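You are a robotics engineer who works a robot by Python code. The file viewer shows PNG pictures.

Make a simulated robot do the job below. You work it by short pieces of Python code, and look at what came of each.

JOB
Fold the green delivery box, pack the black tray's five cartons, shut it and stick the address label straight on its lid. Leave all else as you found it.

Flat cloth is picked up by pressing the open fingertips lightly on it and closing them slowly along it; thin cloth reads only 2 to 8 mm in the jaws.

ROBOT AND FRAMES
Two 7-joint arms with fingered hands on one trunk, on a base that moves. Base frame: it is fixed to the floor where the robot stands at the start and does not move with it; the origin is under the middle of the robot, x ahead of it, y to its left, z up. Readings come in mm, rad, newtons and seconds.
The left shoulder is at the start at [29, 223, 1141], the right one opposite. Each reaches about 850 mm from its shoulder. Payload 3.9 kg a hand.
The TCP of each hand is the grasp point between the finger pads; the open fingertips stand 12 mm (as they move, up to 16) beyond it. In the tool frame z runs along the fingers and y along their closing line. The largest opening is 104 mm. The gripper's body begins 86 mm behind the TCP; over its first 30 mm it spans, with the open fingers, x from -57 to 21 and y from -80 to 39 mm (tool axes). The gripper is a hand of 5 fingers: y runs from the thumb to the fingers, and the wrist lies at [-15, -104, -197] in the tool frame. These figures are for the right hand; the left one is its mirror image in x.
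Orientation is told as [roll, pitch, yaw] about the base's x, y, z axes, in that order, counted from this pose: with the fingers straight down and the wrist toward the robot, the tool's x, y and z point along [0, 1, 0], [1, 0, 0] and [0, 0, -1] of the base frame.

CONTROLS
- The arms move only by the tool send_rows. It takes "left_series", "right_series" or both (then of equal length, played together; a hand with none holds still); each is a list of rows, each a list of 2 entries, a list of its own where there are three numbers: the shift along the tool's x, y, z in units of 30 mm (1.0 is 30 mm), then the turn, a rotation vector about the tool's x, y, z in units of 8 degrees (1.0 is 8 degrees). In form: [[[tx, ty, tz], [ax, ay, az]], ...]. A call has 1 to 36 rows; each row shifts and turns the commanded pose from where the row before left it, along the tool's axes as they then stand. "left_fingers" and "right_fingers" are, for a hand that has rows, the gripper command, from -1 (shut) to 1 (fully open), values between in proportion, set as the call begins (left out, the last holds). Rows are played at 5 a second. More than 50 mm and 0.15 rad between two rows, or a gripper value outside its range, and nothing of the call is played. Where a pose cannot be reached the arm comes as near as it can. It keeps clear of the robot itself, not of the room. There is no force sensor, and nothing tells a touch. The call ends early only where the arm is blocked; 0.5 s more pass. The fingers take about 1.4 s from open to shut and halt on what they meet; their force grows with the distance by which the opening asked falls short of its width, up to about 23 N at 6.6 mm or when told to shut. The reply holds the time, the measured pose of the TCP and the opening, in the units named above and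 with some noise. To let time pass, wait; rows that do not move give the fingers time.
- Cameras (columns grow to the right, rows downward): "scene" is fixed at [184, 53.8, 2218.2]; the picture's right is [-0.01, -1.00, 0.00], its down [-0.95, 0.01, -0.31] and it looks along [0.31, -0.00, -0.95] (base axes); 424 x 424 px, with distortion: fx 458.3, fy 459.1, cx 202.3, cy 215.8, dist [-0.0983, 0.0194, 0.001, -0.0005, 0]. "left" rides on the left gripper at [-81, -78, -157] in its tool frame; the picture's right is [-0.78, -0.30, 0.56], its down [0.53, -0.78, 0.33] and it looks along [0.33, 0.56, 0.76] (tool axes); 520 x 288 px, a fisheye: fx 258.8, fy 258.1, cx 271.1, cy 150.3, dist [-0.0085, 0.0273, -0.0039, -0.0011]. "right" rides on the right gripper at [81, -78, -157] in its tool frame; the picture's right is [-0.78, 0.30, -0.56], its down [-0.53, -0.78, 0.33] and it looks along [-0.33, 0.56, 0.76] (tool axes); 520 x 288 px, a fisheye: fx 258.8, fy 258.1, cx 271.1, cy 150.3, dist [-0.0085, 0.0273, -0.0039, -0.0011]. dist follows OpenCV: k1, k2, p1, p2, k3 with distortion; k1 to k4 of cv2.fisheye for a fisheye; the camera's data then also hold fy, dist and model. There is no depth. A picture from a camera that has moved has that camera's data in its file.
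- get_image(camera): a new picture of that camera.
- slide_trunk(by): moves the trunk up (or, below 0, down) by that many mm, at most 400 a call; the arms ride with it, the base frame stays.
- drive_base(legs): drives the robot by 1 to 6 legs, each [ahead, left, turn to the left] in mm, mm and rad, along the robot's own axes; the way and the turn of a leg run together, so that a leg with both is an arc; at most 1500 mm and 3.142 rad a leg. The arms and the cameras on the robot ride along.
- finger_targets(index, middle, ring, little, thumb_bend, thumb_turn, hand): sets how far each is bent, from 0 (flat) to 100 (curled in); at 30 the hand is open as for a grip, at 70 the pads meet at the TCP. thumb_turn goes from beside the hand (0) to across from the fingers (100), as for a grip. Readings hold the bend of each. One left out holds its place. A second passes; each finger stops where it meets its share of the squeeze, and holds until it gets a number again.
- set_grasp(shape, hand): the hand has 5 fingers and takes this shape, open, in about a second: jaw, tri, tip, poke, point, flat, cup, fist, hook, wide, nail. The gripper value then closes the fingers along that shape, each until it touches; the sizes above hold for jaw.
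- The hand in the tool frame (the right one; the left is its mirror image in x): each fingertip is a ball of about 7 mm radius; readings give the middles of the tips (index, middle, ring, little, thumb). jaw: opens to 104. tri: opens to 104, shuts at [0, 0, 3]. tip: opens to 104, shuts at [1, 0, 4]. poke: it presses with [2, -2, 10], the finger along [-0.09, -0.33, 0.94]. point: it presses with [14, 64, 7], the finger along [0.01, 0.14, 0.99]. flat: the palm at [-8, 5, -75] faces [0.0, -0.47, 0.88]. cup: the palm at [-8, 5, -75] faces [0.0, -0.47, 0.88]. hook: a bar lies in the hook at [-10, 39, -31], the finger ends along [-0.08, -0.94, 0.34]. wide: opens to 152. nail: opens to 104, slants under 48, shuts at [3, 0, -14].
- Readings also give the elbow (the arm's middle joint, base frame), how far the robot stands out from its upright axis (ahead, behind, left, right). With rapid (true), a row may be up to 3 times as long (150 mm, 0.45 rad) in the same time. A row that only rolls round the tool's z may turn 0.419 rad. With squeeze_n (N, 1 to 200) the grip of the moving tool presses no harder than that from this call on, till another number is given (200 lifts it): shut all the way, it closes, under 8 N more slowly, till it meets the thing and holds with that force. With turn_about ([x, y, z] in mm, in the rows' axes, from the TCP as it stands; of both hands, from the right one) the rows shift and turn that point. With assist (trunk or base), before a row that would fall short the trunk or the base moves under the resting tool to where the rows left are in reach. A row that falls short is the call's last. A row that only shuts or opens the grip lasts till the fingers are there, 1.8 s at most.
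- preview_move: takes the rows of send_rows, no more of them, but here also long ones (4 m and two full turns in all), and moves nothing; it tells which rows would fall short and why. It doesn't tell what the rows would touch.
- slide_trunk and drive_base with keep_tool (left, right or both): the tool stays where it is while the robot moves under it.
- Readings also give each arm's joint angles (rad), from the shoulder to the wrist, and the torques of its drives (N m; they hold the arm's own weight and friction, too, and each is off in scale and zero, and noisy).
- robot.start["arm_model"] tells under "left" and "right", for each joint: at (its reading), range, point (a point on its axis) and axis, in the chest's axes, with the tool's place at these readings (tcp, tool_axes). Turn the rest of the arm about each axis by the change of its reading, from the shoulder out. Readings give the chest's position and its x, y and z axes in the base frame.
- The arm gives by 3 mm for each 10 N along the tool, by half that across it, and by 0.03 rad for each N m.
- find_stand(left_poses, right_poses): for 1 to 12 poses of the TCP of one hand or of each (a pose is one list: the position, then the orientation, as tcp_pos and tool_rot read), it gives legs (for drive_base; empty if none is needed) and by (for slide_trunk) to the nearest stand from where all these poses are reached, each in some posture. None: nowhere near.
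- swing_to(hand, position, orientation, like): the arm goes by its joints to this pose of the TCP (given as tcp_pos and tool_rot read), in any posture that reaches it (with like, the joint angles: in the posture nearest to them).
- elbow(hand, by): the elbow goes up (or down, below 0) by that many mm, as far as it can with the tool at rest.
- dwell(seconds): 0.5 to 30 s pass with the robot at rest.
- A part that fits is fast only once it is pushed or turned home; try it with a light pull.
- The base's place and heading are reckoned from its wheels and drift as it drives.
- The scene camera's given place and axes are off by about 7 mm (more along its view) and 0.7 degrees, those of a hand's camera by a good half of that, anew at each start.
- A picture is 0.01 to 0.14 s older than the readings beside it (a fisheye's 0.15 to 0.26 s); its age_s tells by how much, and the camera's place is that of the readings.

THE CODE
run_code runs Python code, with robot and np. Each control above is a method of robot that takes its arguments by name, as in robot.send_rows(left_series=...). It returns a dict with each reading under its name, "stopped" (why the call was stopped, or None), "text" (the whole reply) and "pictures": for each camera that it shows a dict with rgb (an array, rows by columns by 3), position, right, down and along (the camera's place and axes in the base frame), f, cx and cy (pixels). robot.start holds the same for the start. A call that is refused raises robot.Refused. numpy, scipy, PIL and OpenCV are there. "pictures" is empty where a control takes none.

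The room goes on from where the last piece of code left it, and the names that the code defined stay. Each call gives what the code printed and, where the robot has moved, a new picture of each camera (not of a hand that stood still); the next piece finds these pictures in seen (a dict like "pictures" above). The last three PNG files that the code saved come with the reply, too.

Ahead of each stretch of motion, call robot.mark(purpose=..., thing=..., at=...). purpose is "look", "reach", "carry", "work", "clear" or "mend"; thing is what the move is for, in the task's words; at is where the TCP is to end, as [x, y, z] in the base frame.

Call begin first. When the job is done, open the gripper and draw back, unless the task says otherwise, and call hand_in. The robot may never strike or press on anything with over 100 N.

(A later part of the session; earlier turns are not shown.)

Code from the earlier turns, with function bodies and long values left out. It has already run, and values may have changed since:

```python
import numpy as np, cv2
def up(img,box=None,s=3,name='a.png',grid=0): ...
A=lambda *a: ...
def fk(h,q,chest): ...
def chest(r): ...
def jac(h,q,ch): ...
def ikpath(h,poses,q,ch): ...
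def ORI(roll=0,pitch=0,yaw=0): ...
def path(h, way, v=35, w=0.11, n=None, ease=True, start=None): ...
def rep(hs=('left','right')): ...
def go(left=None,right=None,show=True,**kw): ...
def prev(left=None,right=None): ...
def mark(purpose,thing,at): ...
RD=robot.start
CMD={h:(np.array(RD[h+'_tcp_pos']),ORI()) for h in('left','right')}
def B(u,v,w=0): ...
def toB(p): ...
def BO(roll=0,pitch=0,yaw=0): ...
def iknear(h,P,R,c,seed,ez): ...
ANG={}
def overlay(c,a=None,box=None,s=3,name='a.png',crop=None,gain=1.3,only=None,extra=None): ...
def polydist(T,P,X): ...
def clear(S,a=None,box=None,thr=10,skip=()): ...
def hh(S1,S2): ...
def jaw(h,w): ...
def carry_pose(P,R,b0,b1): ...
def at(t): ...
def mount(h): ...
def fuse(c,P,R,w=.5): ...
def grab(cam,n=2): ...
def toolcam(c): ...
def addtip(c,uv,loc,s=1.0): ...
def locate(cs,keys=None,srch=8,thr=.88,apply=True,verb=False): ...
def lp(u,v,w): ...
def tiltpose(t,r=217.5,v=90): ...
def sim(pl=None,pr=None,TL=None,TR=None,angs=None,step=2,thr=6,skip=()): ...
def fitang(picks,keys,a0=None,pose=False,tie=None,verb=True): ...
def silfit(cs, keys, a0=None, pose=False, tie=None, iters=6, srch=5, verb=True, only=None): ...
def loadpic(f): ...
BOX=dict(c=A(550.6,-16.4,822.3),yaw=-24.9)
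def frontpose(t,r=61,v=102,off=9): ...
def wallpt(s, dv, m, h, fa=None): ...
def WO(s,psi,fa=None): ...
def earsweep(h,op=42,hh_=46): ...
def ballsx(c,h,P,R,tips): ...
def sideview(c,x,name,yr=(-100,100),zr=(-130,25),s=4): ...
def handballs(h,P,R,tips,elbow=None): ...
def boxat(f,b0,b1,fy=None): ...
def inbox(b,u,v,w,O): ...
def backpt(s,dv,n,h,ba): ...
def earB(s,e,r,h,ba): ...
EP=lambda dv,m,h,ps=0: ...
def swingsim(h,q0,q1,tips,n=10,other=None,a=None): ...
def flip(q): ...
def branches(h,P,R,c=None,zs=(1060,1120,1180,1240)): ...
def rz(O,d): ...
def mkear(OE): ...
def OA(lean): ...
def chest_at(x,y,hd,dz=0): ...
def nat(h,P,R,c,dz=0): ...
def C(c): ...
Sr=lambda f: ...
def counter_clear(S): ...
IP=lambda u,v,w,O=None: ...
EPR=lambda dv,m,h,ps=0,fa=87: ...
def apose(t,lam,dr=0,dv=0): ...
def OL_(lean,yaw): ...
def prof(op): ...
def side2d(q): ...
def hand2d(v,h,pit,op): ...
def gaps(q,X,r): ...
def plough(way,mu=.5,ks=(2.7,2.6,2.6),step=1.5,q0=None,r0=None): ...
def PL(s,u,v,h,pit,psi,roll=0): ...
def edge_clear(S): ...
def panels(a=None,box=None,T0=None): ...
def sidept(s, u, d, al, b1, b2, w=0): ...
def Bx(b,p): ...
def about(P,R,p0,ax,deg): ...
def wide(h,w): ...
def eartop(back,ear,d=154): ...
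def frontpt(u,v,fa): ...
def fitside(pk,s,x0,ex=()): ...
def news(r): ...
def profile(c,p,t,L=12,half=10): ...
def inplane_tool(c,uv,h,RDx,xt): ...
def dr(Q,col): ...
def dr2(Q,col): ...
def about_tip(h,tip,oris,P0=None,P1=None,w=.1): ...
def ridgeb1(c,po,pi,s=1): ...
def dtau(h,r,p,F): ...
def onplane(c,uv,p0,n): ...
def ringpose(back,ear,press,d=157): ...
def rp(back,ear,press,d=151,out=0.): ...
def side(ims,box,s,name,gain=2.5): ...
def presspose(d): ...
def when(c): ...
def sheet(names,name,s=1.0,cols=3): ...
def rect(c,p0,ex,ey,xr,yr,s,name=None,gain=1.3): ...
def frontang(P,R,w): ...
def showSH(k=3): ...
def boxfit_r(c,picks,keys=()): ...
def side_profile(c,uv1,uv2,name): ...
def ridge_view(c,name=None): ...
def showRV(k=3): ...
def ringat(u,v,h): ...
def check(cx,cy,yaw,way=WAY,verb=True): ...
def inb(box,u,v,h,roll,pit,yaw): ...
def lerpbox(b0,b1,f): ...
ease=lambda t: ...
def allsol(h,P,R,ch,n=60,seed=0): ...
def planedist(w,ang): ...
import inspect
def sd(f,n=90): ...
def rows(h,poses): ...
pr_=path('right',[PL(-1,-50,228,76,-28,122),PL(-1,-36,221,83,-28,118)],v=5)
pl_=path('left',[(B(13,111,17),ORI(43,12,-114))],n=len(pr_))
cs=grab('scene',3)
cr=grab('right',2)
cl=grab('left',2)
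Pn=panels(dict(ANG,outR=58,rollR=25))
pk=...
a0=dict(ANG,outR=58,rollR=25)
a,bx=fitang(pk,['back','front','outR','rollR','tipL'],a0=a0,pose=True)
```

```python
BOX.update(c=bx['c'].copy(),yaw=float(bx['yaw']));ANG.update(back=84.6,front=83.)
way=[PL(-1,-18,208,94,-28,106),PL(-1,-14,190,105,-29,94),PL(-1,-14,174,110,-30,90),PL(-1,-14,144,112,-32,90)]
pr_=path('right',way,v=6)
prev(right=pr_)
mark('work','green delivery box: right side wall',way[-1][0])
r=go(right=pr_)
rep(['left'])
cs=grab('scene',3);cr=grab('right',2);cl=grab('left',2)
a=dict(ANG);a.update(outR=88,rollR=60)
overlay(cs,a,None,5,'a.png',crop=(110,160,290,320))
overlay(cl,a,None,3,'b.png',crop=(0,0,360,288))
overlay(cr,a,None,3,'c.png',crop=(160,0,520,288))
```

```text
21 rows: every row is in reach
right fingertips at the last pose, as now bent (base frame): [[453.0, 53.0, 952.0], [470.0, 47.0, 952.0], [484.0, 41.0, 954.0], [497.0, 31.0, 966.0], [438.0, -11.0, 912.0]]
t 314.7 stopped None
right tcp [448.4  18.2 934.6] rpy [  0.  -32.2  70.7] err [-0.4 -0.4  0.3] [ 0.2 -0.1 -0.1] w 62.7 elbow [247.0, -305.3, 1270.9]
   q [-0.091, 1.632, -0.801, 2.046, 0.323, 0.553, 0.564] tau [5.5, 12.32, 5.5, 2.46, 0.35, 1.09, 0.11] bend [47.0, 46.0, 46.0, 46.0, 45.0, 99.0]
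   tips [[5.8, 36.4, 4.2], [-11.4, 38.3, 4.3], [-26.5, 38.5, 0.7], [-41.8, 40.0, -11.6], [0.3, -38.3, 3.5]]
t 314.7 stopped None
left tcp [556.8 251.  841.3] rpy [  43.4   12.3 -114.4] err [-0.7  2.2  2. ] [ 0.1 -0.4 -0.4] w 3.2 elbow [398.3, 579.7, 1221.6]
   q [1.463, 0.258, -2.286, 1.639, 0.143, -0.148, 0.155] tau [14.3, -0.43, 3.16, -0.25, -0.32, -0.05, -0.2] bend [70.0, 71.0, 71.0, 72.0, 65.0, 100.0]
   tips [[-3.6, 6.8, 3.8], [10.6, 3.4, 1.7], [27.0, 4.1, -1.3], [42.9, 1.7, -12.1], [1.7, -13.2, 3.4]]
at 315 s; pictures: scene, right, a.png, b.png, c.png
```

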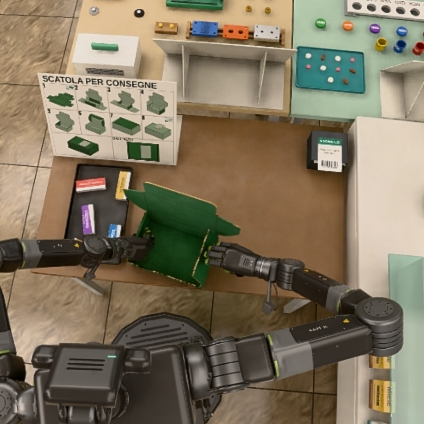

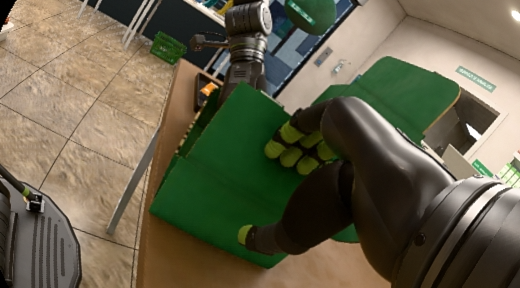

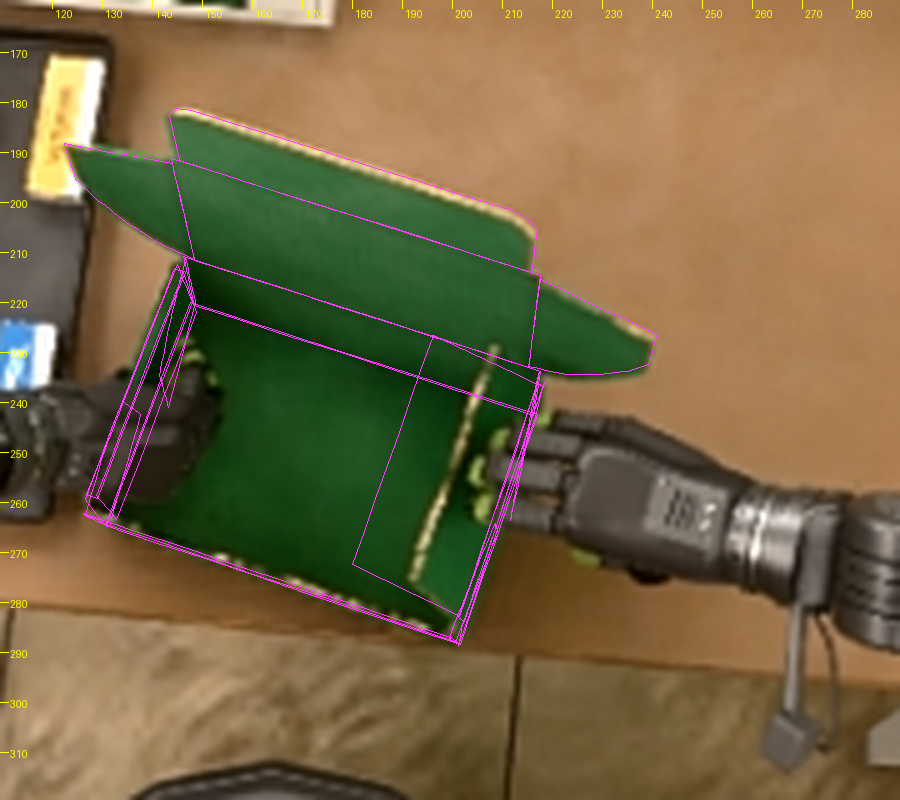

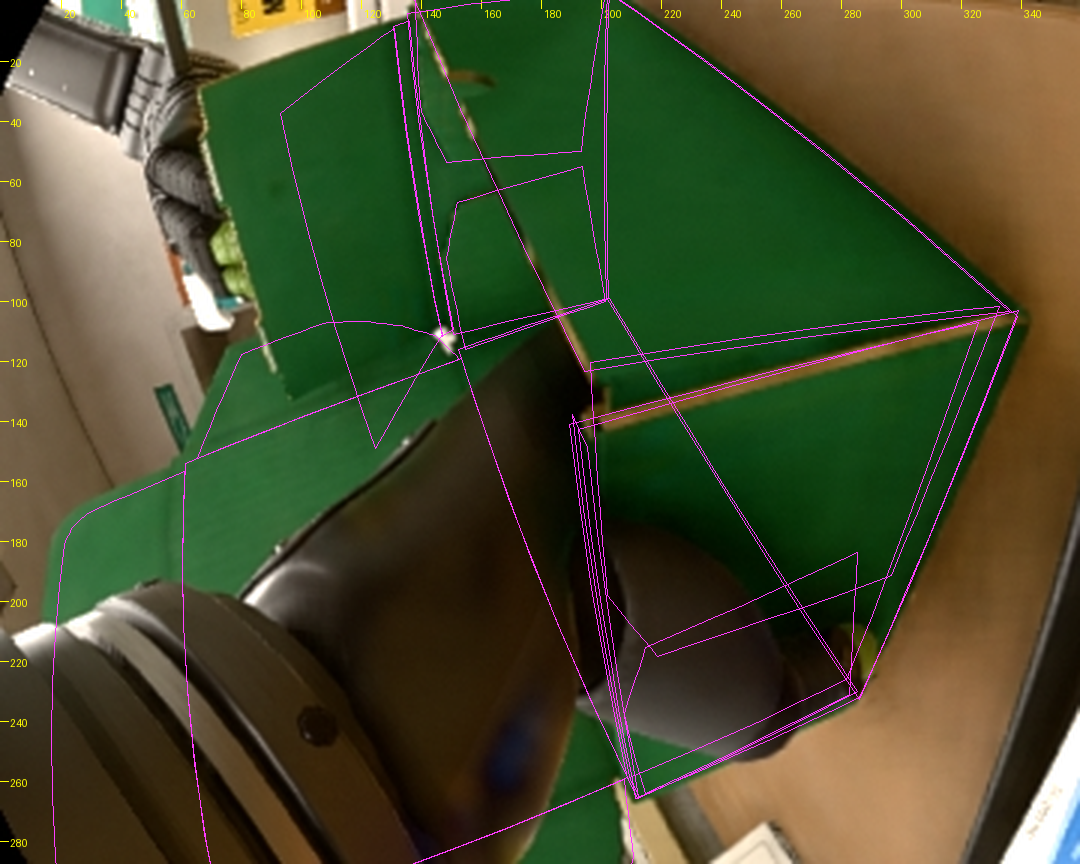

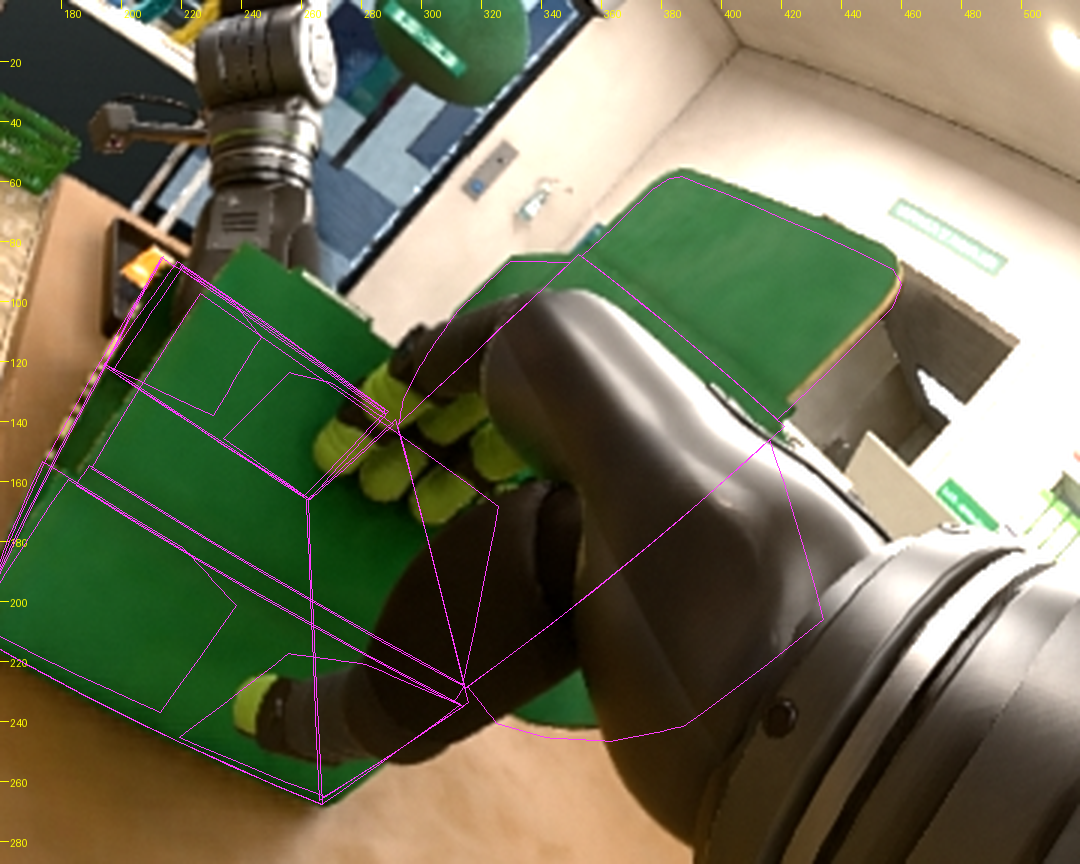

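```python
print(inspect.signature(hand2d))
for mu in (.5,1.):
    o=plough([(260,50,-28,62),(221,83,-28,62),(190,105,-29,62),(174,110,-30,62),(144,112,-32,62),(118,102,-33,62),(100,86,-32,62),(92.5,70,-29,62),(89,57,-11,62),(102,50,2,30)],mu=mu,step=2.5)
    for x in o: print(x[:5])
    print()
pk=[(cs,(208.6,228.6),'inR',71,-279),(cs,(192,276.5),'inR',-71,-279),(cl,(66.7,29),'inR',-71,-279),(cl,(96.5,132.5),'inR',71,-279),(cr,(240.5,80.5),'inR',-71,-279),(cr,(268.5,268),'base',77,-118)]
a,_=fitang(pk,['outR','rollR'],a0=dict(ANG,outR=88,rollR=28))
```

```text
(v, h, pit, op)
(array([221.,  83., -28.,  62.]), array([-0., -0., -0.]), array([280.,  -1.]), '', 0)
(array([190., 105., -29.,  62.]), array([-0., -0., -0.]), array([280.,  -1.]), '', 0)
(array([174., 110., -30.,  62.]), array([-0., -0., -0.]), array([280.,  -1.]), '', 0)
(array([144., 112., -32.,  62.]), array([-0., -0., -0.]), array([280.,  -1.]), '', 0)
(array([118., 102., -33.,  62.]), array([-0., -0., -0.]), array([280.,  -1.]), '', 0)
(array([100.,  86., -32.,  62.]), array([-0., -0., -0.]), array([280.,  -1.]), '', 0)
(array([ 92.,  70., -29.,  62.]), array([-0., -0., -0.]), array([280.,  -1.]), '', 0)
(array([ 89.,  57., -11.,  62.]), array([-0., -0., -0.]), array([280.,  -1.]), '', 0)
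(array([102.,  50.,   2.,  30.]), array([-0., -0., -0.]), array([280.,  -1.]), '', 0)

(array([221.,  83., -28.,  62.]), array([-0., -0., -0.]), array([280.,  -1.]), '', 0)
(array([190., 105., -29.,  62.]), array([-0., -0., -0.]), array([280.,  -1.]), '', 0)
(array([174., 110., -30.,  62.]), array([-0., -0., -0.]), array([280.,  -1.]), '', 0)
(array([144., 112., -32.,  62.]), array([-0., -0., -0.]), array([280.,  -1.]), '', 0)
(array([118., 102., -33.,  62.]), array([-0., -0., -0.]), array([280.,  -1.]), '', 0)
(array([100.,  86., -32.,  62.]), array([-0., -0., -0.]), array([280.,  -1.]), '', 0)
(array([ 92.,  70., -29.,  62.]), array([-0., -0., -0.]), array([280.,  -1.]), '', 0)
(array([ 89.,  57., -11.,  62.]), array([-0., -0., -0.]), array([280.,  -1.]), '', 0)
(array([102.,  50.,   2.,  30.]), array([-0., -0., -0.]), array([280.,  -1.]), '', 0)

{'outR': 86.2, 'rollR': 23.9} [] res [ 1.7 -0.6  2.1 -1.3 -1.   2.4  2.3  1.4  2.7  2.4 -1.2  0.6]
at 315 s; pictures: none, as the robot has not moved
```

```python
for mu in (.5,1.):
    q0=np.radians([60,7,6]);r0_=np.radians([28,0,0])
    o=plough([(224,80,-28,62),(221,83,-28,62),(190,105,-29,62),(174,110,-30,62),(144,112,-32,62),(118,102,-33,62),(100,86,-32,62),(92.5,70,-29,62),(89,57,-11,62),(102,50,2,30)],mu=mu,step=2.5,q0=q0,r0=r0_)
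    for x in o: print(x[:5])
    print()
pk+=[(cs,(122,188.7),'flapL',271,176),(cs,(239.5,226.3),'flapR',271,-176),(cl,(342.5,104),'base',-77.5,118.5),(cl,(286,233.5),'base',77,118.5),(cl,(150.5,119),'back',155,-114.5)]
a,bx=fitang(pk,['outR','rollR','tipL','back'],a0=dict(ANG,outR=88,rollR=28),pose=True);print(bx)
up(cr['rgb'],(130,60,330,288),4,'b.png',grid=20)
```

```text
(array([221.,  83., -28.,  62.]), array([58., 11.,  7.]), array([179., 148.]), ' If@42:0.7N', np.float64(0.7))
(array([190., 105., -29.,  62.]), array([66., 19., 15.]), array([137., 154.]), ' If@55:0.7N', np.float64(0.8))
(array([174., 110., -30.,  62.]), array([68., 23., 18.]), array([120., 152.]), ' If@61:0.7N', np.float64(0.7))
(array([144., 112., -32.,  62.]), array([78., 26., 21.]), array([ 89., 147.]), ' If@51:0.9N', np.float64(0.9))
(array([118., 102., -33.,  62.]), array([86., 31., 25.]), array([ 58., 131.]), ' If@49:1.0N', np.float64(1.0))
(array([100.,  86., -32.,  62.]), array([90., 41., 33.]), array([ 38., 103.]), ' If@50:1.2N', np.float64(1.2))
(array([ 92.,  70., -29.,  62.]), array([90., 52., 43.]), array([35., 76.]), ' If@53:1.4N', np.float64(1.4))
(array([ 89.,  57., -11.,  62.]), array([88., 62., 54.]), array([43., 49.]), ' Ot@79:0.4N If@65:1.3N', np.float64(1.4))
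(array([102.,  50.,   2.,  30.]), array([88., 72., 75.]), array([69., 17.]), ' Ot@49:4.3N If@47:2.3N', np.float64(4.3))

(array([221.,  83., -28.,  62.]), array([59.,  9.,  7.]), array([180., 148.]), ' If@42:0.7N', np.float64(0.7))
(array([190., 105., -29.,  62.]), array([69., 16., 11.]), array([138., 156.]), ' If@54:0.7N', np.float64(0.7))
(array([174., 110., -30.,  62.]), array([73., 18., 14.]), array([120., 156.]), ' If@58:0.7N', np.float64(0.7))
(array([144., 112., -32.,  62.]), array([82., 21., 17.]), array([ 89., 151.]), ' If@48:0.8N', np.float64(0.8))
(array([118., 102., -33.,  62.]), array([90., 28., 21.]), array([ 56., 135.]), ' If@46:1.0N', np.float64(1.0))
(array([100.,  86., -32.,  62.]), array([91., 42., 32.]), array([ 37., 104.]), ' If@49:1.2N', np.float64(1.2))
(array([ 92.,  70., -29.,  62.]), array([91., 53., 41.]), array([34., 76.]), ' If@52:1.4N', np.float64(1.4))
(array([ 89.,  57., -11.,  62.]), array([90., 63., 52.]), array([41., 48.]), ' If@62:1.4N', np.float64(1.4))
(array([102.,  50.,   2.,  30.]), array([88., 69., 78.]), array([69., 18.]), ' Ot@49:4.6N If@47:2.3N', np.float64(4.6))

{'outR': 80.1, 'rollR': 35.7, 'tipL': 1.0, 'back': 83.8} [-1.9  0.1 -0.3] res [ 1.   0.1  1.1 -0.7 -1.5  0.8  2.   0.5  0.2  0.5 -0.8 -1.5 -0.3 -1.2
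  0.5 -0.8 -0.1 -0.1  0.8 -0.2 -0.7 -2.6]
{'c': array([507.55530496, 150.7739477 , 822.3       ]), 'yaw': np.float64(-19.486863790873667)}
at 315 s; pictures: b.png
```

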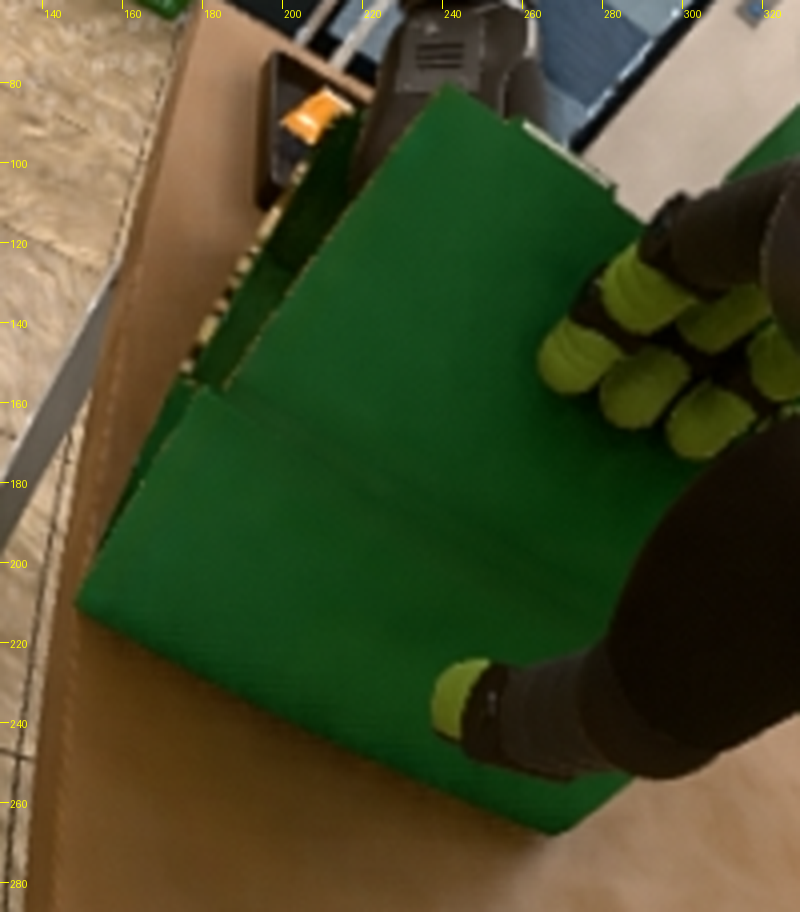

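```python
BOX.update(c=A(508.3,150.6,822.3),yaw=-19.4)
way=[PL(-1,-14,118,102,-33,90),PL(-1,-14,100,86,-32,90),PL(-1,-14,92.5,70,-29,90)]
pr_=path('right',way,v=6)
prev(right=pr_)
mark('work','green delivery box: right side wall',way[-1][0])
r=go(right=pr_,squeeze_n=20)
rep(['left'])
cs=grab('scene',3);cr=grab('right',2);cl=grab('left',2)
a=dict(ANG);a.update(outR=90,rollR=94)
overlay(cs,a,None,5,'a.png',crop=(110,160,290,320))
up(cl['rgb'],(60,0,360,288),3,'b.png',grid=20)
up(cr['rgb'],(60,30,360,288),3,'c.png',grid=20)
```

```text
14 rows: every row is in reach
right fingertips at the last pose, as now bent (base frame): [[469.0, 102.0, 907.0], [485.0, 98.0, 908.0], [500.0, 92.0, 911.0], [513.0, 82.0, 923.0], [453.0, 37.0, 871.0]]
t 317.9 stopped None
right tcp [462.7  67.  894.4] rpy [ -0.3 -28.8  70.8] err [-1.7 -1.   2.1] [-0.3 -0.2  0.1] w 61.7 elbow [249.6, -297.0, 1196.6]
   q [0.108, 1.395, -0.906, 2.025, -0.143, 0.326, 0.956] tau [5.42, 10.65, 4.55, 3.48, 0.16, 0.51, 0.13] bend [48.0, 45.0, 50.0, 50.0, 46.0, 100.0]
   tips [[6.4, 35.7, 4.1], [-11.2, 38.9, 4.7], [-27.7, 34.1, 0.4], [-42.3, 34.8, -12.4], [-0.3, -38.6, 3.9]]
t 317.9 stopped None
left tcp [557.2 249.9 842.4] rpy [  43.    12.4 -114.2] err [-0.3  1.1  3.1] [ 0.3 -0.2 -0.3] w 3.2 elbow [399.9, 578.0, 1221.2]
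   q [1.466, 0.253, -2.29, 1.635, 0.148, -0.147, 0.159] tau [15.07, -0.5, 3.47, 0.55, -0.62, 0.02, -0.39] bend [70.0, 71.0, 71.0, 72.0, 65.0, 100.0]
   tips [[-3.6, 6.8, 3.8], [10.6, 3.4, 1.7], [27.0, 4.1, -1.3], [42.9, 1.7, -12.1], [1.7, -13.2, 3.4]]
at 318 s; pictures: scene, right, a.png, b.png, c.png
```

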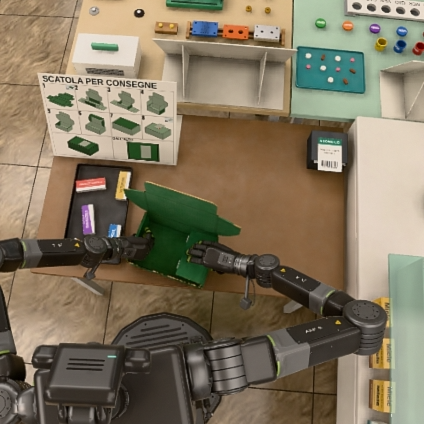

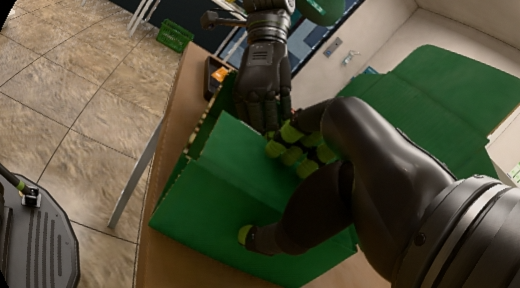

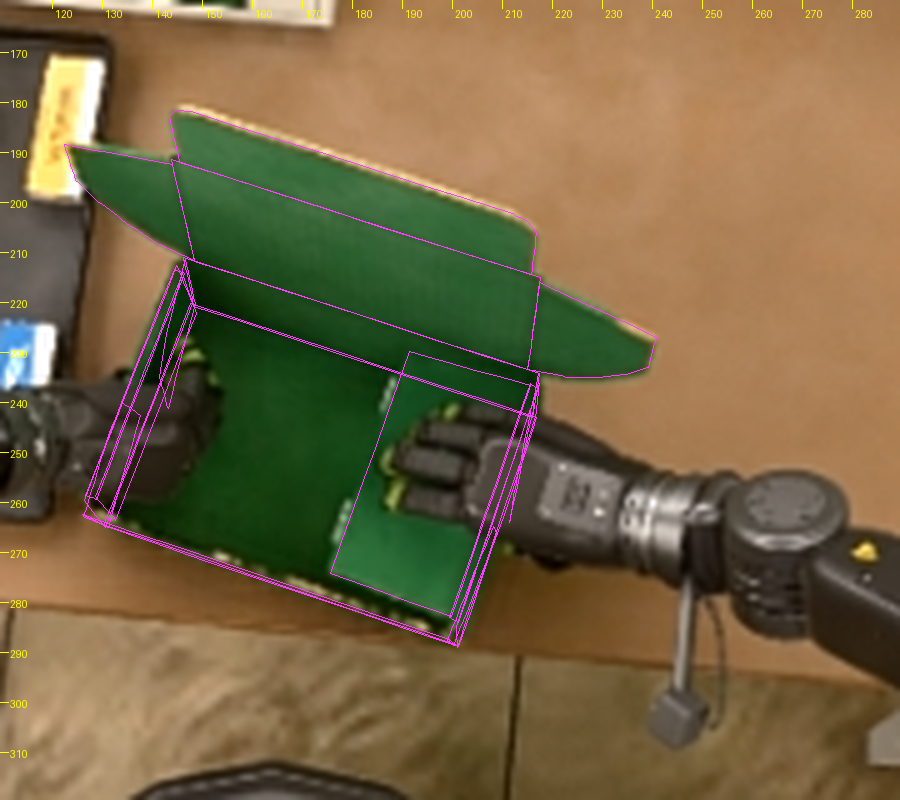

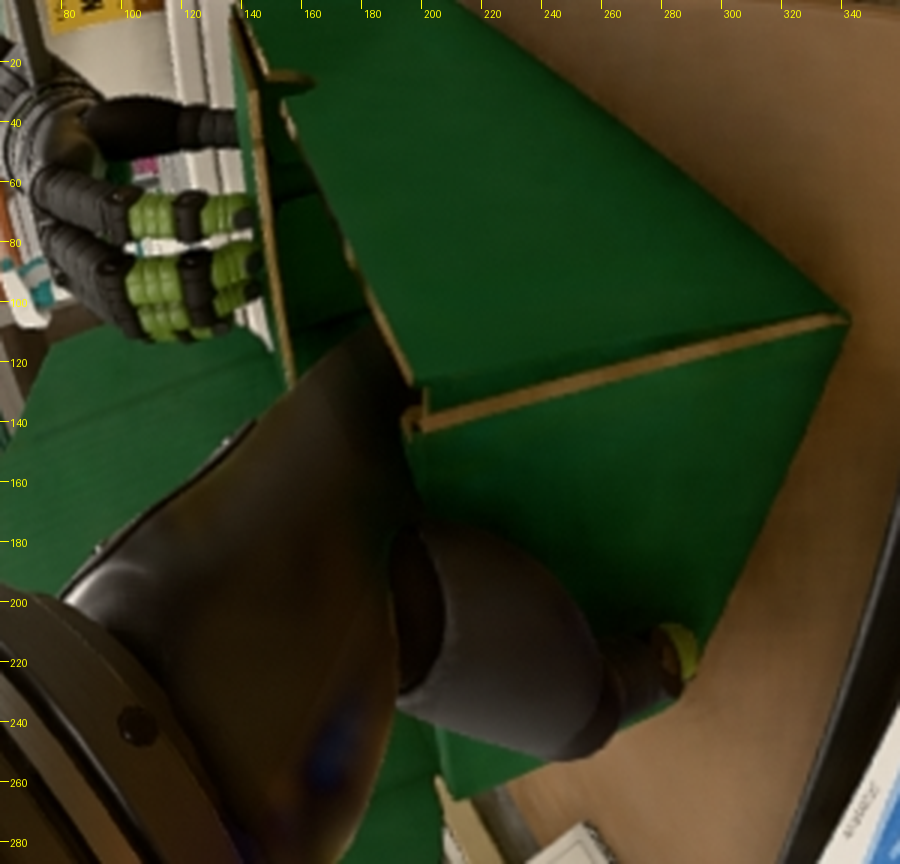

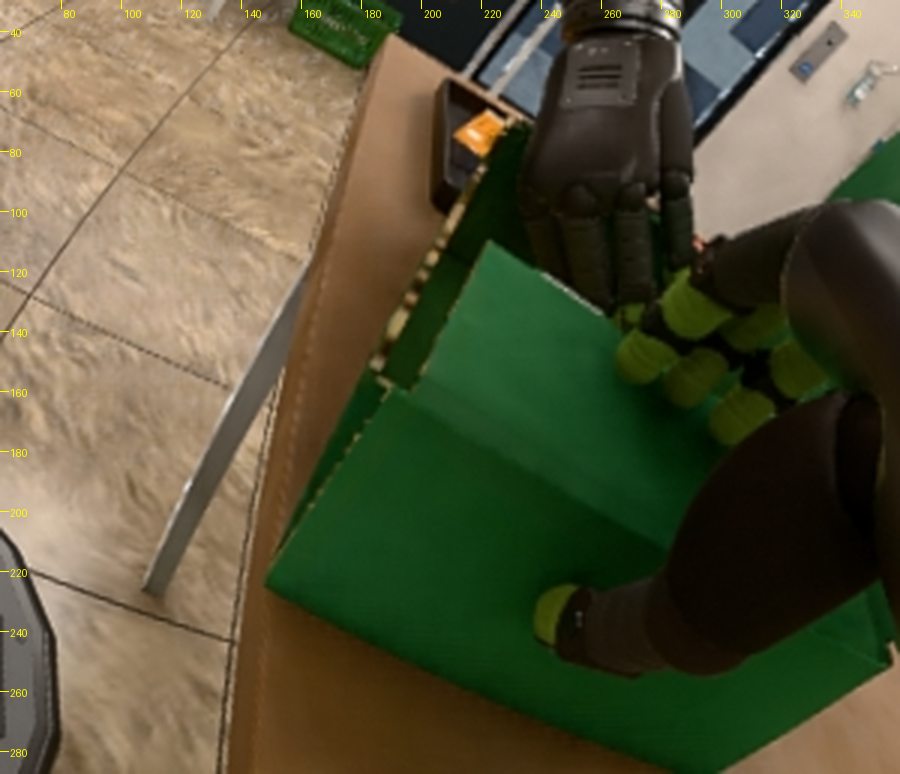

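```python
pk=[(cr,(189.5,158.7),'outR',-77,-196),(cr,(223,110),'inR',-71,-279),(cr,(183.5,153),'front',-154,-114.5),(cr,(148,224),'base',-77,-118),(cr,(356.5,251),'outR',77,-196),
(cs,(175.7,274),'inR',-71,-279),(cl,(138,1),'inR',-71,-279),(cs,(122,188.7),'flapL',271,176),(cs,(240.3,226.5),'flapR',271,-176),(cl,(342.8,105.5),'base',-77.5,118.5),(cl,(286,233.5),'base',77,118.5),(cl,(150,117),'back',155,-114.5)]
a,bx=fitang(pk,['outR','rollR','tipL','back','front'],a0=dict(ANG,outR=88,rollR=94),pose=True);print(bx)
overlay(cr,a,bx,3,'c.png',crop=(100,30,420,288))
up(cr['rgb'],(130,110,250,240),7,'b.png',grid=10)
print(toB(RD['right_tcp_pos']))
```

```text
{'outR': 84.1, 'rollR': 97.4, 'tipL': 0.4, 'back': 82.8, 'front': 86.4} [-3.3 -1.1 -0.2] res [-2.2  1.  -3.6  0.5  2.2 -3.7 -2.4 -4.6 -1.7  4.1  2.1  2.   1.6 22.2
  0.9 -1.2  0.8 -0.4  1.8 -5.9  0.6 -2.3  0.8 -3.5]
{'c': array([504.8449077 , 150.64887485, 822.3       ]), 'yaw': np.float64(-19.610807582357253)}
[-15.24228258 -93.99996182  72.1       ]
at 318 s; pictures: c.png, b.png
```

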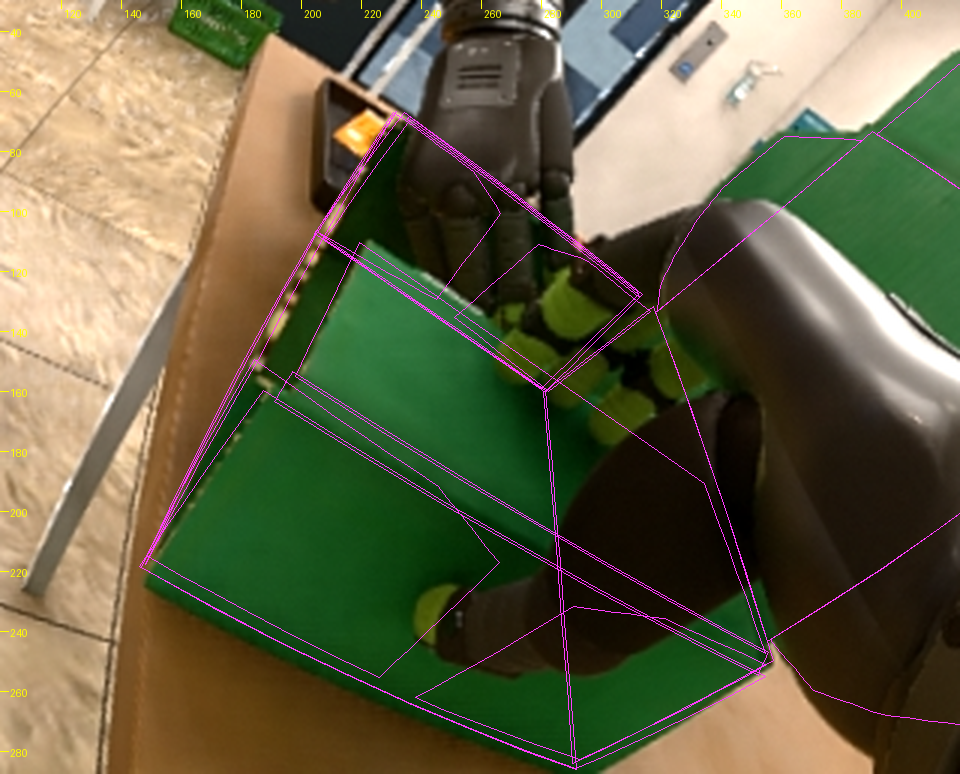

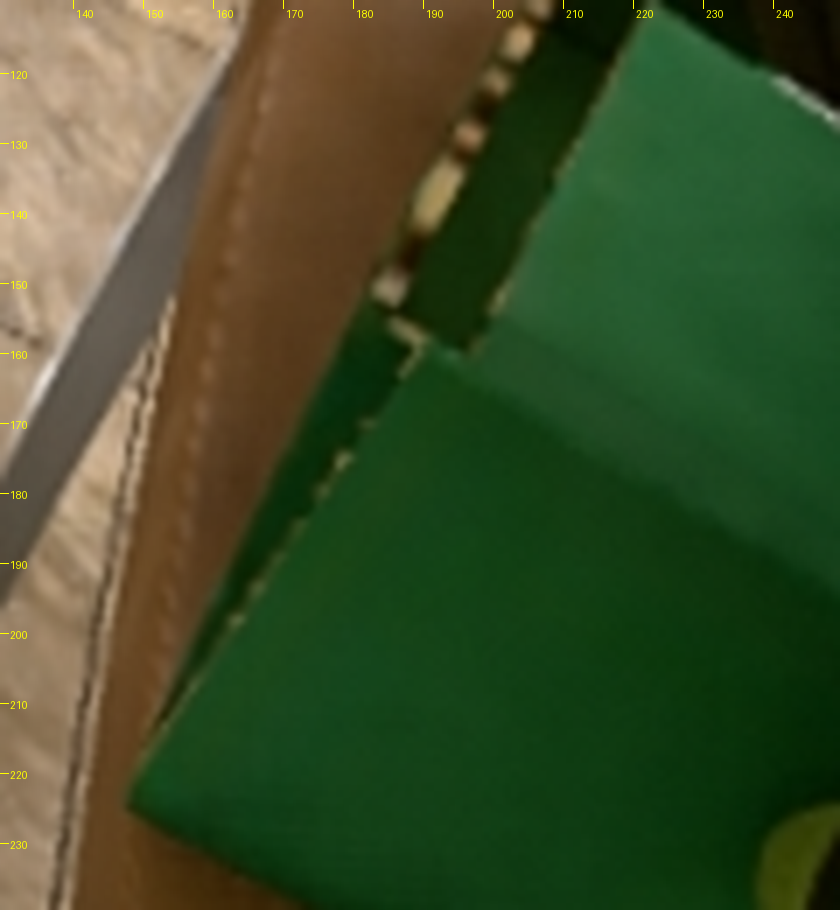

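```python
pk2=[p for p in pk if not(p[0] is cl and p[2]=='inR')]
a,bx=fitang(pk2,['outR','rollR','tipL','back','front'],a0=dict(ANG,outR=88,rollR=94),pose=True);print(bx)
q0=np.radians([89,52,42]);r0_=.535*(q0-.14)
for W in ([(92.5,70,-29,62),(89,57,-11,62),(102,50,2,30)],[(92.5,70,-29,62),(88,57,-14,62),(91,44,-4,56),(100,36,-2,40)],[(92.5,70,-29,62),(88,57,-14,60),(93,46,-6,50),(100,36,-2,40),(102,24,-2,36)]):
    o=plough(W,mu=.9,step=1.5,q0=q0,r0=r0_)
    for x in o: print(x[:5])
    print()
for W in ([(-14,88,57,-14,90),(-14,91,44,-4,90),(-14,100,36,-2,90)],[(-14,88,57,-14,90,-10),(-5,91,44,-4,90,-25),(5,100,36,-2,90,-41)]):
    pr_=path('right',[PL(-1,*w) for w in W],v=5,w=.06)
    prev(right=pr_)
    o=ikpath('right',pr_,RD['right_joint angles'],chest(RD))
    print(type(o),len(o));print(o[-1] if not isinstance(o,tuple) else [np.round(x[-1],2) for x in o])
```

```text
{'outR': 88.2, 'rollR': 92.7, 'tipL': -0.0, 'back': 83.9, 'front': 84.1} [-0.2 -0.8 -0.2] res [ 3.3  0.6  0.3  0.2  0.7 -1.2  0.4 -1.8 -2.3  1.1  0.7  0.4  1.1 -0.9
  1.1  0.1  0.3 -1.2  0.2 -0.7  2.  -3. ]
{'c': array([507.81637886, 149.9066711 , 822.3       ]), 'yaw': np.float64(-19.564252709814646)}
(array([ 89.,  57., -11.,  62.]), array([90., 63., 52.]), array([41., 48.]), ' If@62:1.4N', np.float64(1.4))
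(array([102.,  50.,   2.,  30.]), array([88., 69., 78.]), array([69., 18.]), ' Ot@49:4.6N If@47:2.3N', np.float64(4.6))

(array([ 88.,  57., -14.,  62.]), array([90., 62., 51.]), array([40., 50.]), ' If@62:1.4N', np.float64(1.4))
(array([91., 44., -4., 56.]), array([90., 71., 60.]), array([52., 30.]), ' Ot@79:0.9N If@65:1.5N', np.float64(1.5))
(array([100.,  36.,  -2.,  40.]), array([87., 73., 75.]), array([71., 18.]), ' Ot@78:2.0N If@62:1.8N', np.float64(2.3))

(array([ 88.,  57., -14.,  60.]), array([91., 62., 52.]), array([40., 49.]), ' Ot@46:1.3N If@61:1.4N', np.float64(1.4))
(array([93., 46., -6., 50.]), array([89., 72., 60.]), array([53., 30.]), ' Ot@40:0.0N If@60:1.6N', np.float64(1.6))
(array([100.,  36.,  -2.,  40.]), array([87., 80., 68.]), array([70., 17.]), ' Ot@78:0.5N If@61:1.7N', np.float64(1.7))
(array([102.,  24.,  -2.,  36.]), array([86., 84., 73.]), array([80., 11.]), ' OB@79:9.3N If@69:1.6N', np.float64(9.3))

12 rows: every row is in reach
right fingertips at the last pose, as now bent (base frame): [[467.0, 97.0, 856.0], [484.0, 94.0, 856.0], [498.0, 84.0, 860.0], [512.0, 80.0, 872.0], [448.0, 25.0, 855.0]]
<class 'list'> 12
(array([ 0.86789929,  1.30829073, -1.57766685,  2.10375848, -1.93032796,
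        0.42665991,  2.87153441]), np.float64(0.0013934640438228831), array([ 305.63378646, -277.85033859, 1198.9625772 ]))
19 rows: every row is in reach
right fingertips at the last pose, as now bent (base frame): [[460.0, 86.0, 856.0], [475.0, 95.0, 856.0], [491.0, 96.0, 860.0], [505.0, 102.0, 873.0], [493.0, 19.0, 855.0]]
<class 'list'> 19
(array([ 0.91055321,  1.14609718, -1.44367435,  1.81472616, -1.24169165,
        0.92542678,  1.71875228]), np.float64(0.0025542101350969027), array([ 344.27941767, -249.79652174, 1174.65513061]))
at 318 s; pictures: scene
```

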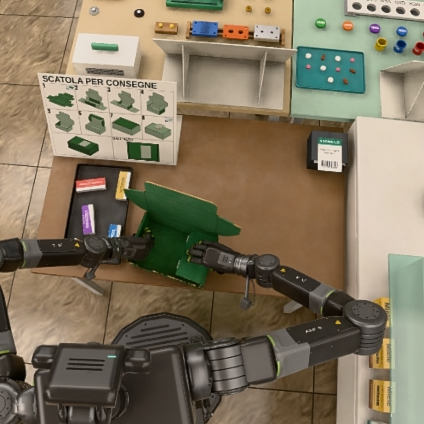

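```python
BOX.update(c=A(508.0,150.1,822.3),yaw=-19.5);ANG.update(back=84,front=84,outR=88,rollR=93)
def RP(u,v,h,roll,pit,psi=91.): return (B(u,-v,h),BO(-roll,pit,psi))
print(RP(0,110,10,41,-2)[1].round(2))
m=robot.start['arm_model']['right']
print([j['range'] for j in m['joints']] if 'joints' in m else m.keys() if isinstance(m,dict) else m)
W=[RP(-12,88,57,5,-14),RP(-6,93,46,12,-6),RP(0,100,36,20,-2),RP(10,108,28,34,-2),RP(16,110,18,41,-2),RP(16,110,7,41,-2),RP(16,110,20,41,-2),RP(6,110,15.5,10,-2),RP(16,111.5,27,41,-2),RP(15,111.5,8,43,-2)]
pr_=[];st=CMD['right']
for w in W:
    pr_+=path('right',[w],v=8,w=.1,start=st,ease=False);st=w
prev(right=pr_)
o=ikpath('right',pr_,RD['right_joint angles'],chest(RD))
for x in o[::2]: print(x[0].round(2),round(x[1],2),x[2].round())
```

```text
[[-0.71  0.32  0.63]
 [ 0.26  0.95 -0.18]
 [-0.66  0.03 -0.75]]
dict_keys(['at', 'range', 'point', 'axis', 'slides', 'tcp', 'tool_axes'])
31 rows: every row is in reach
right fingertips at the last pose, as now bent (base frame): [[494.0, 75.0, 825.0], [506.0, 73.0, 837.0], [513.0, 65.0, 850.0], [516.0, 65.0, 869.0], [474.0, 3.0, 827.0]]
[ 0.31  1.39 -1.1   2.05 -0.38  0.23  1.19] 0.07 [ 260. -294. 1198.]
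[ 0.59  1.38 -1.34  2.13 -1.77  0.19  2.58] 0.39 [ 277. -289. 1200.]
[ 0.17  1.28 -0.86  2.2  -2.33  0.46  2.97] 0.09 [ 258. -285. 1163.]
[-0.08  1.17 -0.61  2.23 -2.58  0.61  2.97] 0.02 [ 230. -277. 1127.]
[-0.29  1.06 -0.45  2.25 -2.83  0.61  2.94] 0.02 [ 192. -268. 1101.]
[-0.49  0.77 -0.2   2.23 -2.83  0.6   2.55] 0.02 [ 119. -223. 1047.]
[-0.53  0.65 -0.15  2.19 -2.83  0.55  2.39] 0.0 [  94. -199. 1030.]
[-0.53  0.65 -0.15  2.19 -2.83  0.56  2.38] 0.0 [  94. -199. 1030.]
[-0.49  0.71 -0.15  2.21 -2.72  0.63  2.42] 0.01 [ 111. -212. 1037.]
[-0.4   0.81 -0.17  2.19 -2.48  0.73  2.46] 0.01 [ 145. -230. 1050.]
[-0.3   0.88 -0.2   2.13 -2.23  0.82  2.46] 0.01 [ 173. -239. 1059.]
[-0.3   0.88 -0.2   2.14 -2.23  0.82  2.45] 0.01 [ 172. -239. 1058.]
[-0.41  0.8  -0.15  2.2  -2.47  0.75  2.44] 0.01 [ 142. -228. 1048.]
[-0.5   0.7  -0.13  2.23 -2.69  0.66  2.4 ] 0.01 [ 108. -210. 1037.]
[-0.55  0.63 -0.12  2.21 -2.81  0.57  2.35] 0.0 [  88. -195. 1030.]
[-0.55  0.59 -0.13  2.17 -2.83  0.52  2.3 ] 0.0 [  80. -186. 1024.]
at 318 s; pictures: scene
```

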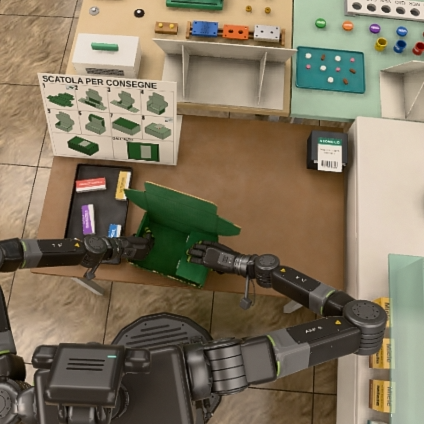

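```python
print(np.round(m['range'],2))
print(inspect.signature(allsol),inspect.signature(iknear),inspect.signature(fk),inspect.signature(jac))
chR=chest(RD)
def family(h,pose,q,n=14,st=.07):
    out=[]
    for sg in(-1,1):
        x=np.array(q,float);L=[]
        for i in range(n):
            J=jac(h,x,chR);N=np.linalg.svd(J)[2][-1]
            if i==0: N=N*np.sign(N[2])*sg
            else: N=N*np.sign(N@Np)
            Np=N;o=ikpath(h,[pose],x+N*st*3,chR)[0];x=o[0];L.append(o)
        out+=L[::-1] if sg<0 else L
    return out
for nm,w in [('now',CMD['right']),('W1',RP(-12,88,57,0,-14)),('W3',RP(-10,100,36,0,-2)),('W3r',RP(0,100,36,20,-2))]:
    q=ikpath('right',path('right',[w],v=5) if nm!='now' else [w],RD['right_joint angles'],chR)[-1][0]
    print(nm)
    for x in family('right',w,q,n=8)[::2]: print('  ',x[0].round(2),round(x[1],2),x[2].round())
```

```text
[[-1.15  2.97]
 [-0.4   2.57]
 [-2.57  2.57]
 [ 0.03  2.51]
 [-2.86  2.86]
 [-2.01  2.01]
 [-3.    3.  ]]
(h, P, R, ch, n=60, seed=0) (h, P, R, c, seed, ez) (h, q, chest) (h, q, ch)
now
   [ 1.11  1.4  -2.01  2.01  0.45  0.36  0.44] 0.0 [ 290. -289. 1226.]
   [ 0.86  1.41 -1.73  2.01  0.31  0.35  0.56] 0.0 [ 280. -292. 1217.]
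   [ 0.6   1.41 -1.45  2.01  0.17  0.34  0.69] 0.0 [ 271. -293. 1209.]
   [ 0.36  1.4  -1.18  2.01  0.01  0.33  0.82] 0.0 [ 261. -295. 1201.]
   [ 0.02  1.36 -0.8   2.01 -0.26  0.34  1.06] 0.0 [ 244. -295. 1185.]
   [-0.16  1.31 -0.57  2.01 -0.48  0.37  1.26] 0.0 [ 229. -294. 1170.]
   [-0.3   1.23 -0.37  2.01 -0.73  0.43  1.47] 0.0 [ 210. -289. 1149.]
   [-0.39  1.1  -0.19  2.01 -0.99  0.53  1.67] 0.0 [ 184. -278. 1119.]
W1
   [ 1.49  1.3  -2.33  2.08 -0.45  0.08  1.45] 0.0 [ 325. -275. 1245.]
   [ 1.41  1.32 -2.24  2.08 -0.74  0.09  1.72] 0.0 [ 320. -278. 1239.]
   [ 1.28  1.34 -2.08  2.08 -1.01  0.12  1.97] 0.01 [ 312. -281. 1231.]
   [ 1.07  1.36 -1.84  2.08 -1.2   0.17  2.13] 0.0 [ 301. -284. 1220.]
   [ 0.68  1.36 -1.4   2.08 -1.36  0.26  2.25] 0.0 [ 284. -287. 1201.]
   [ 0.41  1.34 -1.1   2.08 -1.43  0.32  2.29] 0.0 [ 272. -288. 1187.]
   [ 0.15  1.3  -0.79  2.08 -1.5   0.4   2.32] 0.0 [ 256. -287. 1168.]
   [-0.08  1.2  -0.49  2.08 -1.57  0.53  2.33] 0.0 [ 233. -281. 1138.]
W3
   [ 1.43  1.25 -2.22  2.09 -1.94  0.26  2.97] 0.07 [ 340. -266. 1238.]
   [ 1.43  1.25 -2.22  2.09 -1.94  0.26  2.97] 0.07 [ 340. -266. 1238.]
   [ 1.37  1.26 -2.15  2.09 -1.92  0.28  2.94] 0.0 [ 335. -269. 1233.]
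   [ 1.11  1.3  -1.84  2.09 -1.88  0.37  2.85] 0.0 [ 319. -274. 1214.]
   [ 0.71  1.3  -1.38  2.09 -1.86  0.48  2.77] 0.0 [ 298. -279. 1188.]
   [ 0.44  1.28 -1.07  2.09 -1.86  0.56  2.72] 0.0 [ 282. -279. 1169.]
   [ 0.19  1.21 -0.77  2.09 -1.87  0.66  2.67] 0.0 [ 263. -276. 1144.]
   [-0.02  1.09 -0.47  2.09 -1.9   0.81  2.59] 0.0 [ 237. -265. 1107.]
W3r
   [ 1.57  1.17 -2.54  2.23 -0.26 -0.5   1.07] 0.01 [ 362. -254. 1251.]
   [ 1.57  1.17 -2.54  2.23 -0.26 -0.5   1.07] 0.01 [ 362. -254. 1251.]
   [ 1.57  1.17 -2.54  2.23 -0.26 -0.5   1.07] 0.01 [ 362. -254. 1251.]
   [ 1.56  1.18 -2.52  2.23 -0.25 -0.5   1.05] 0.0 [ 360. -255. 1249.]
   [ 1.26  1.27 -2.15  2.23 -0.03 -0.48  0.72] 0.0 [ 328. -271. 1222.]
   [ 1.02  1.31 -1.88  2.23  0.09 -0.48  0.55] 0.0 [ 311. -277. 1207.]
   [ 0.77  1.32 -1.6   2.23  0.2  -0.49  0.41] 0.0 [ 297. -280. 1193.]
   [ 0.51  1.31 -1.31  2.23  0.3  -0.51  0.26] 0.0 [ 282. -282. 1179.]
at 318 s; pictures: none, as the robot has not moved
```

```python
for r1 in (6,8,10,12,14,16):
    W=[RP(-12,88,57,r1,-14),RP(-6,93,46,r1*1.5,-6),RP(0,100,36,r1*1.5+6,-2),RP(10,108,28,34,-2),RP(16,110,18,41,-2)]
    pr_=path('right',W,v=3,w=.04)
    o=ikpath('right',pr_,RD['right_joint angles'],chR);Q=np.array([x[0] for x in o])
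    print(r1,len(Q),'q5',Q[:,4].min().round(2),Q[:,4].max().round(2),'min|q6|',abs(Q[:,5]).min().round(2),'maxstep',abs(np.diff(Q,axis=0)).max().round(2),Q[-1].round(2),o[-1][2].round(),max(x[1] for x in o).round(2))
```

```text
6 34 q5 -0.88 -0.04 min|q6| 0.03 maxstep 0.33 [ 1.21  1.14 -2.37  2.2  -0.69 -0.9   1.07] [ 357. -249. 1200.] 0.18
8 33 q5 -0.7 -0.15 min|q6| 0.01 maxstep 0.31 [ 1.24  1.12 -2.42  2.2  -0.69 -0.91  1.1 ] [ 363. -245. 1203.] 0.15
10 32 q5 -0.69 -0.19 min|q6| 0.0 maxstep 0.27 [ 1.22  1.13 -2.38  2.2  -0.69 -0.9   1.08] [ 358. -248. 1200.] 0.13
12 32 q5 -0.66 -0.11 min|q6| 0.0 maxstep 0.22 [ 1.02  1.2  -2.14  2.2  -0.66 -0.83  0.97] [ 333. -261. 1187.] 0.1
14 33 q5 -0.63 -0.1 min|q6| 0.0 maxstep 0.17 [ 0.81  1.23 -1.9   2.2  -0.63 -0.78  0.87] [ 312. -268. 1175.] 0.07
16 34 q5 -0.6 -0.13 min|q6| 0.01 maxstep 0.12 [ 0.62  1.25 -1.68  2.2  -0.6  -0.74  0.79] [ 295. -273. 1165.] 0.05
at 318 s; pictures: none, as the robot has not moved
```

```python
for W in ([(92.5,70,-29,61),(89.5,55,-14,61),(92,45,-6,61),(97,40,-3,61),(101,36,-2,40),(108,25,-2,40)],):
    o=plough(W,mu=.9,step=1.5,q0=q0,r0=r0_)
    for x in o: print(x[:5])
W=[RP(-12,89.5,57,15,-14),RP(-6,92,47,22,-6),RP(0,97,42,27,-3)]
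pr_=path('right',W,v=5,w=.07);print(len(pr_));prev(right=pr_)
for w,an in zip(W,[(90,114),(90,130),(88,140)]):
    S=handballs('right',w[0],w[1],RD['right_fingertips'])
    print(clear(S,dict(ANG,outR=an[0],rollR=an[1]),thr=6))
```

```text
(array([ 90.,  55., -14.,  61.]), array([90., 63., 53.]), array([41., 47.]), ' If@61:1.4N', np.float64(1.4))
(array([92., 45., -6., 61.]), array([90., 70., 59.]), array([50., 33.]), ' If@66:1.4N', np.float64(1.4))
(array([97., 40., -3., 61.]), array([86., 73., 63.]), array([59., 28.]), ' Ot@79:0.1N If@69:1.4N', np.float64(1.4))
(array([101.,  36.,  -2.,  40.]), array([86., 73., 75.]), array([72., 18.]), ' Ot@78:2.4N If@62:1.7N', np.float64(2.5))
(array([108.,  25.,  -2.,  40.]), array([81., 83., 75.]), array([84., 13.]), ' OB@79:5.3N If@70:1.6N', np.float64(5.3))
12
12 rows: every row is in reach
right fingertips at the last pose, as now bent (base frame): [[483.0, 94.0, 860.0], [498.0, 92.0, 868.0], [508.0, 83.0, 879.0], [515.0, 80.0, 896.0], [464.0, 22.0, 860.0]]
inR/indexT:-5 earFR/thumbT:0 earFR/thumb:0 outR/thumbT:1 outR/thumb:1 inR/middleT:1 ridgeR/thumb:3 inR/index2:3 inR/ringT:4
inR/indexT:-1 earFR/thumb:2 outR/thumb:2 ridgeR/thumb:2 earFR/thumbT:4 outR/thumbT:5 earBR/thumbT:6 inR/middleT:6
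outR/thumb:2 inR/indexT:2 ridgeR/thumb:3 earFR/thumb:5 earBR/thumbT:5 outR/bulb:5 ridgeR/bulb:5
at 318 s; pictures: scene
```

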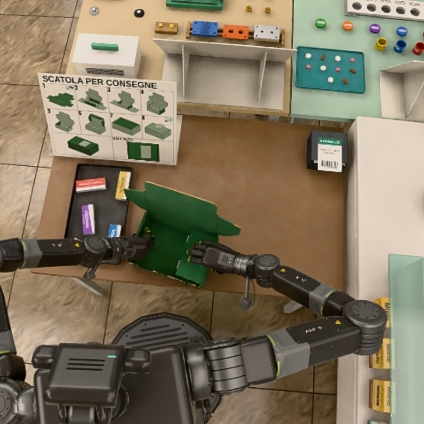

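```python
W=[RP(-12,89.5,57,15,-14),RP(-6,91.5,47,22,-6),RP(0,95.5,42,27,-3)]
pr_=path('right',W,v=5,w=.06)
mark('work','green delivery box: right inner wall',W[-1][0])
r=go(right=pr_)
rep(['left'])
cs=grab('scene',3);cr=grab('right',2);cl=grab('left',2)
a=dict(ANG);a.update(outR=88,rollR=137)
overlay(cs,a,None,5,'a.png',crop=(110,160,290,320))
up(cl['rgb'],(60,0,360,288),3,'b.png',grid=20)
overlay(cr,a,None,3,'c.png',crop=(100,0,420,288))
```

```text
t 321.2 stopped None
right tcp [475.4  61.4 866.8] rpy [-27.1  -3.   71.7] err [-0.7  1.3  2.5] [ 0.  -0.1  0.2] w 62.1 elbow [314.4, -274.2, 1203.0]
   q [0.993, 1.292, -1.923, 2.288, -0.215, -0.6, 0.735] tau [6.64, 7.17, 4.36, 2.17, -0.3, -0.21, 0.11] bend [45.0, 46.0, 46.0, 46.0, 47.0, 99.0]
   tips [[6.4, 39.0, 4.0], [-11.2, 38.9, 4.7], [-26.8, 39.0, 0.2], [-42.4, 40.7, -12.6], [-0.1, -39.0, 3.0]]
t 321.2 stopped None
left tcp [557.4 250.2 842.5] rpy [  43.1   12.4 -114.1] err [-0.1  1.4  3.2] [ 0.3 -0.3 -0.1] w 3.1 elbow [399.9, 578.0, 1221.2]
   q [1.457, 0.251, -2.288, 1.632, 0.145, -0.152, 0.157] tau [14.05, -1.13, 3.69, 0.63, -0.49, -0.21, -0.32] bend [70.0, 71.0, 71.0, 72.0, 65.0, 100.0]
   tips [[-3.8, 6.0, 4.5], [10.6, 3.4, 1.7], [27.0, 4.1, -1.3], [42.9, 1.7, -12.1], [1.7, -13.2, 3.4]]
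at 321 s; pictures: scene, right, a.png, b.png, c.png
```

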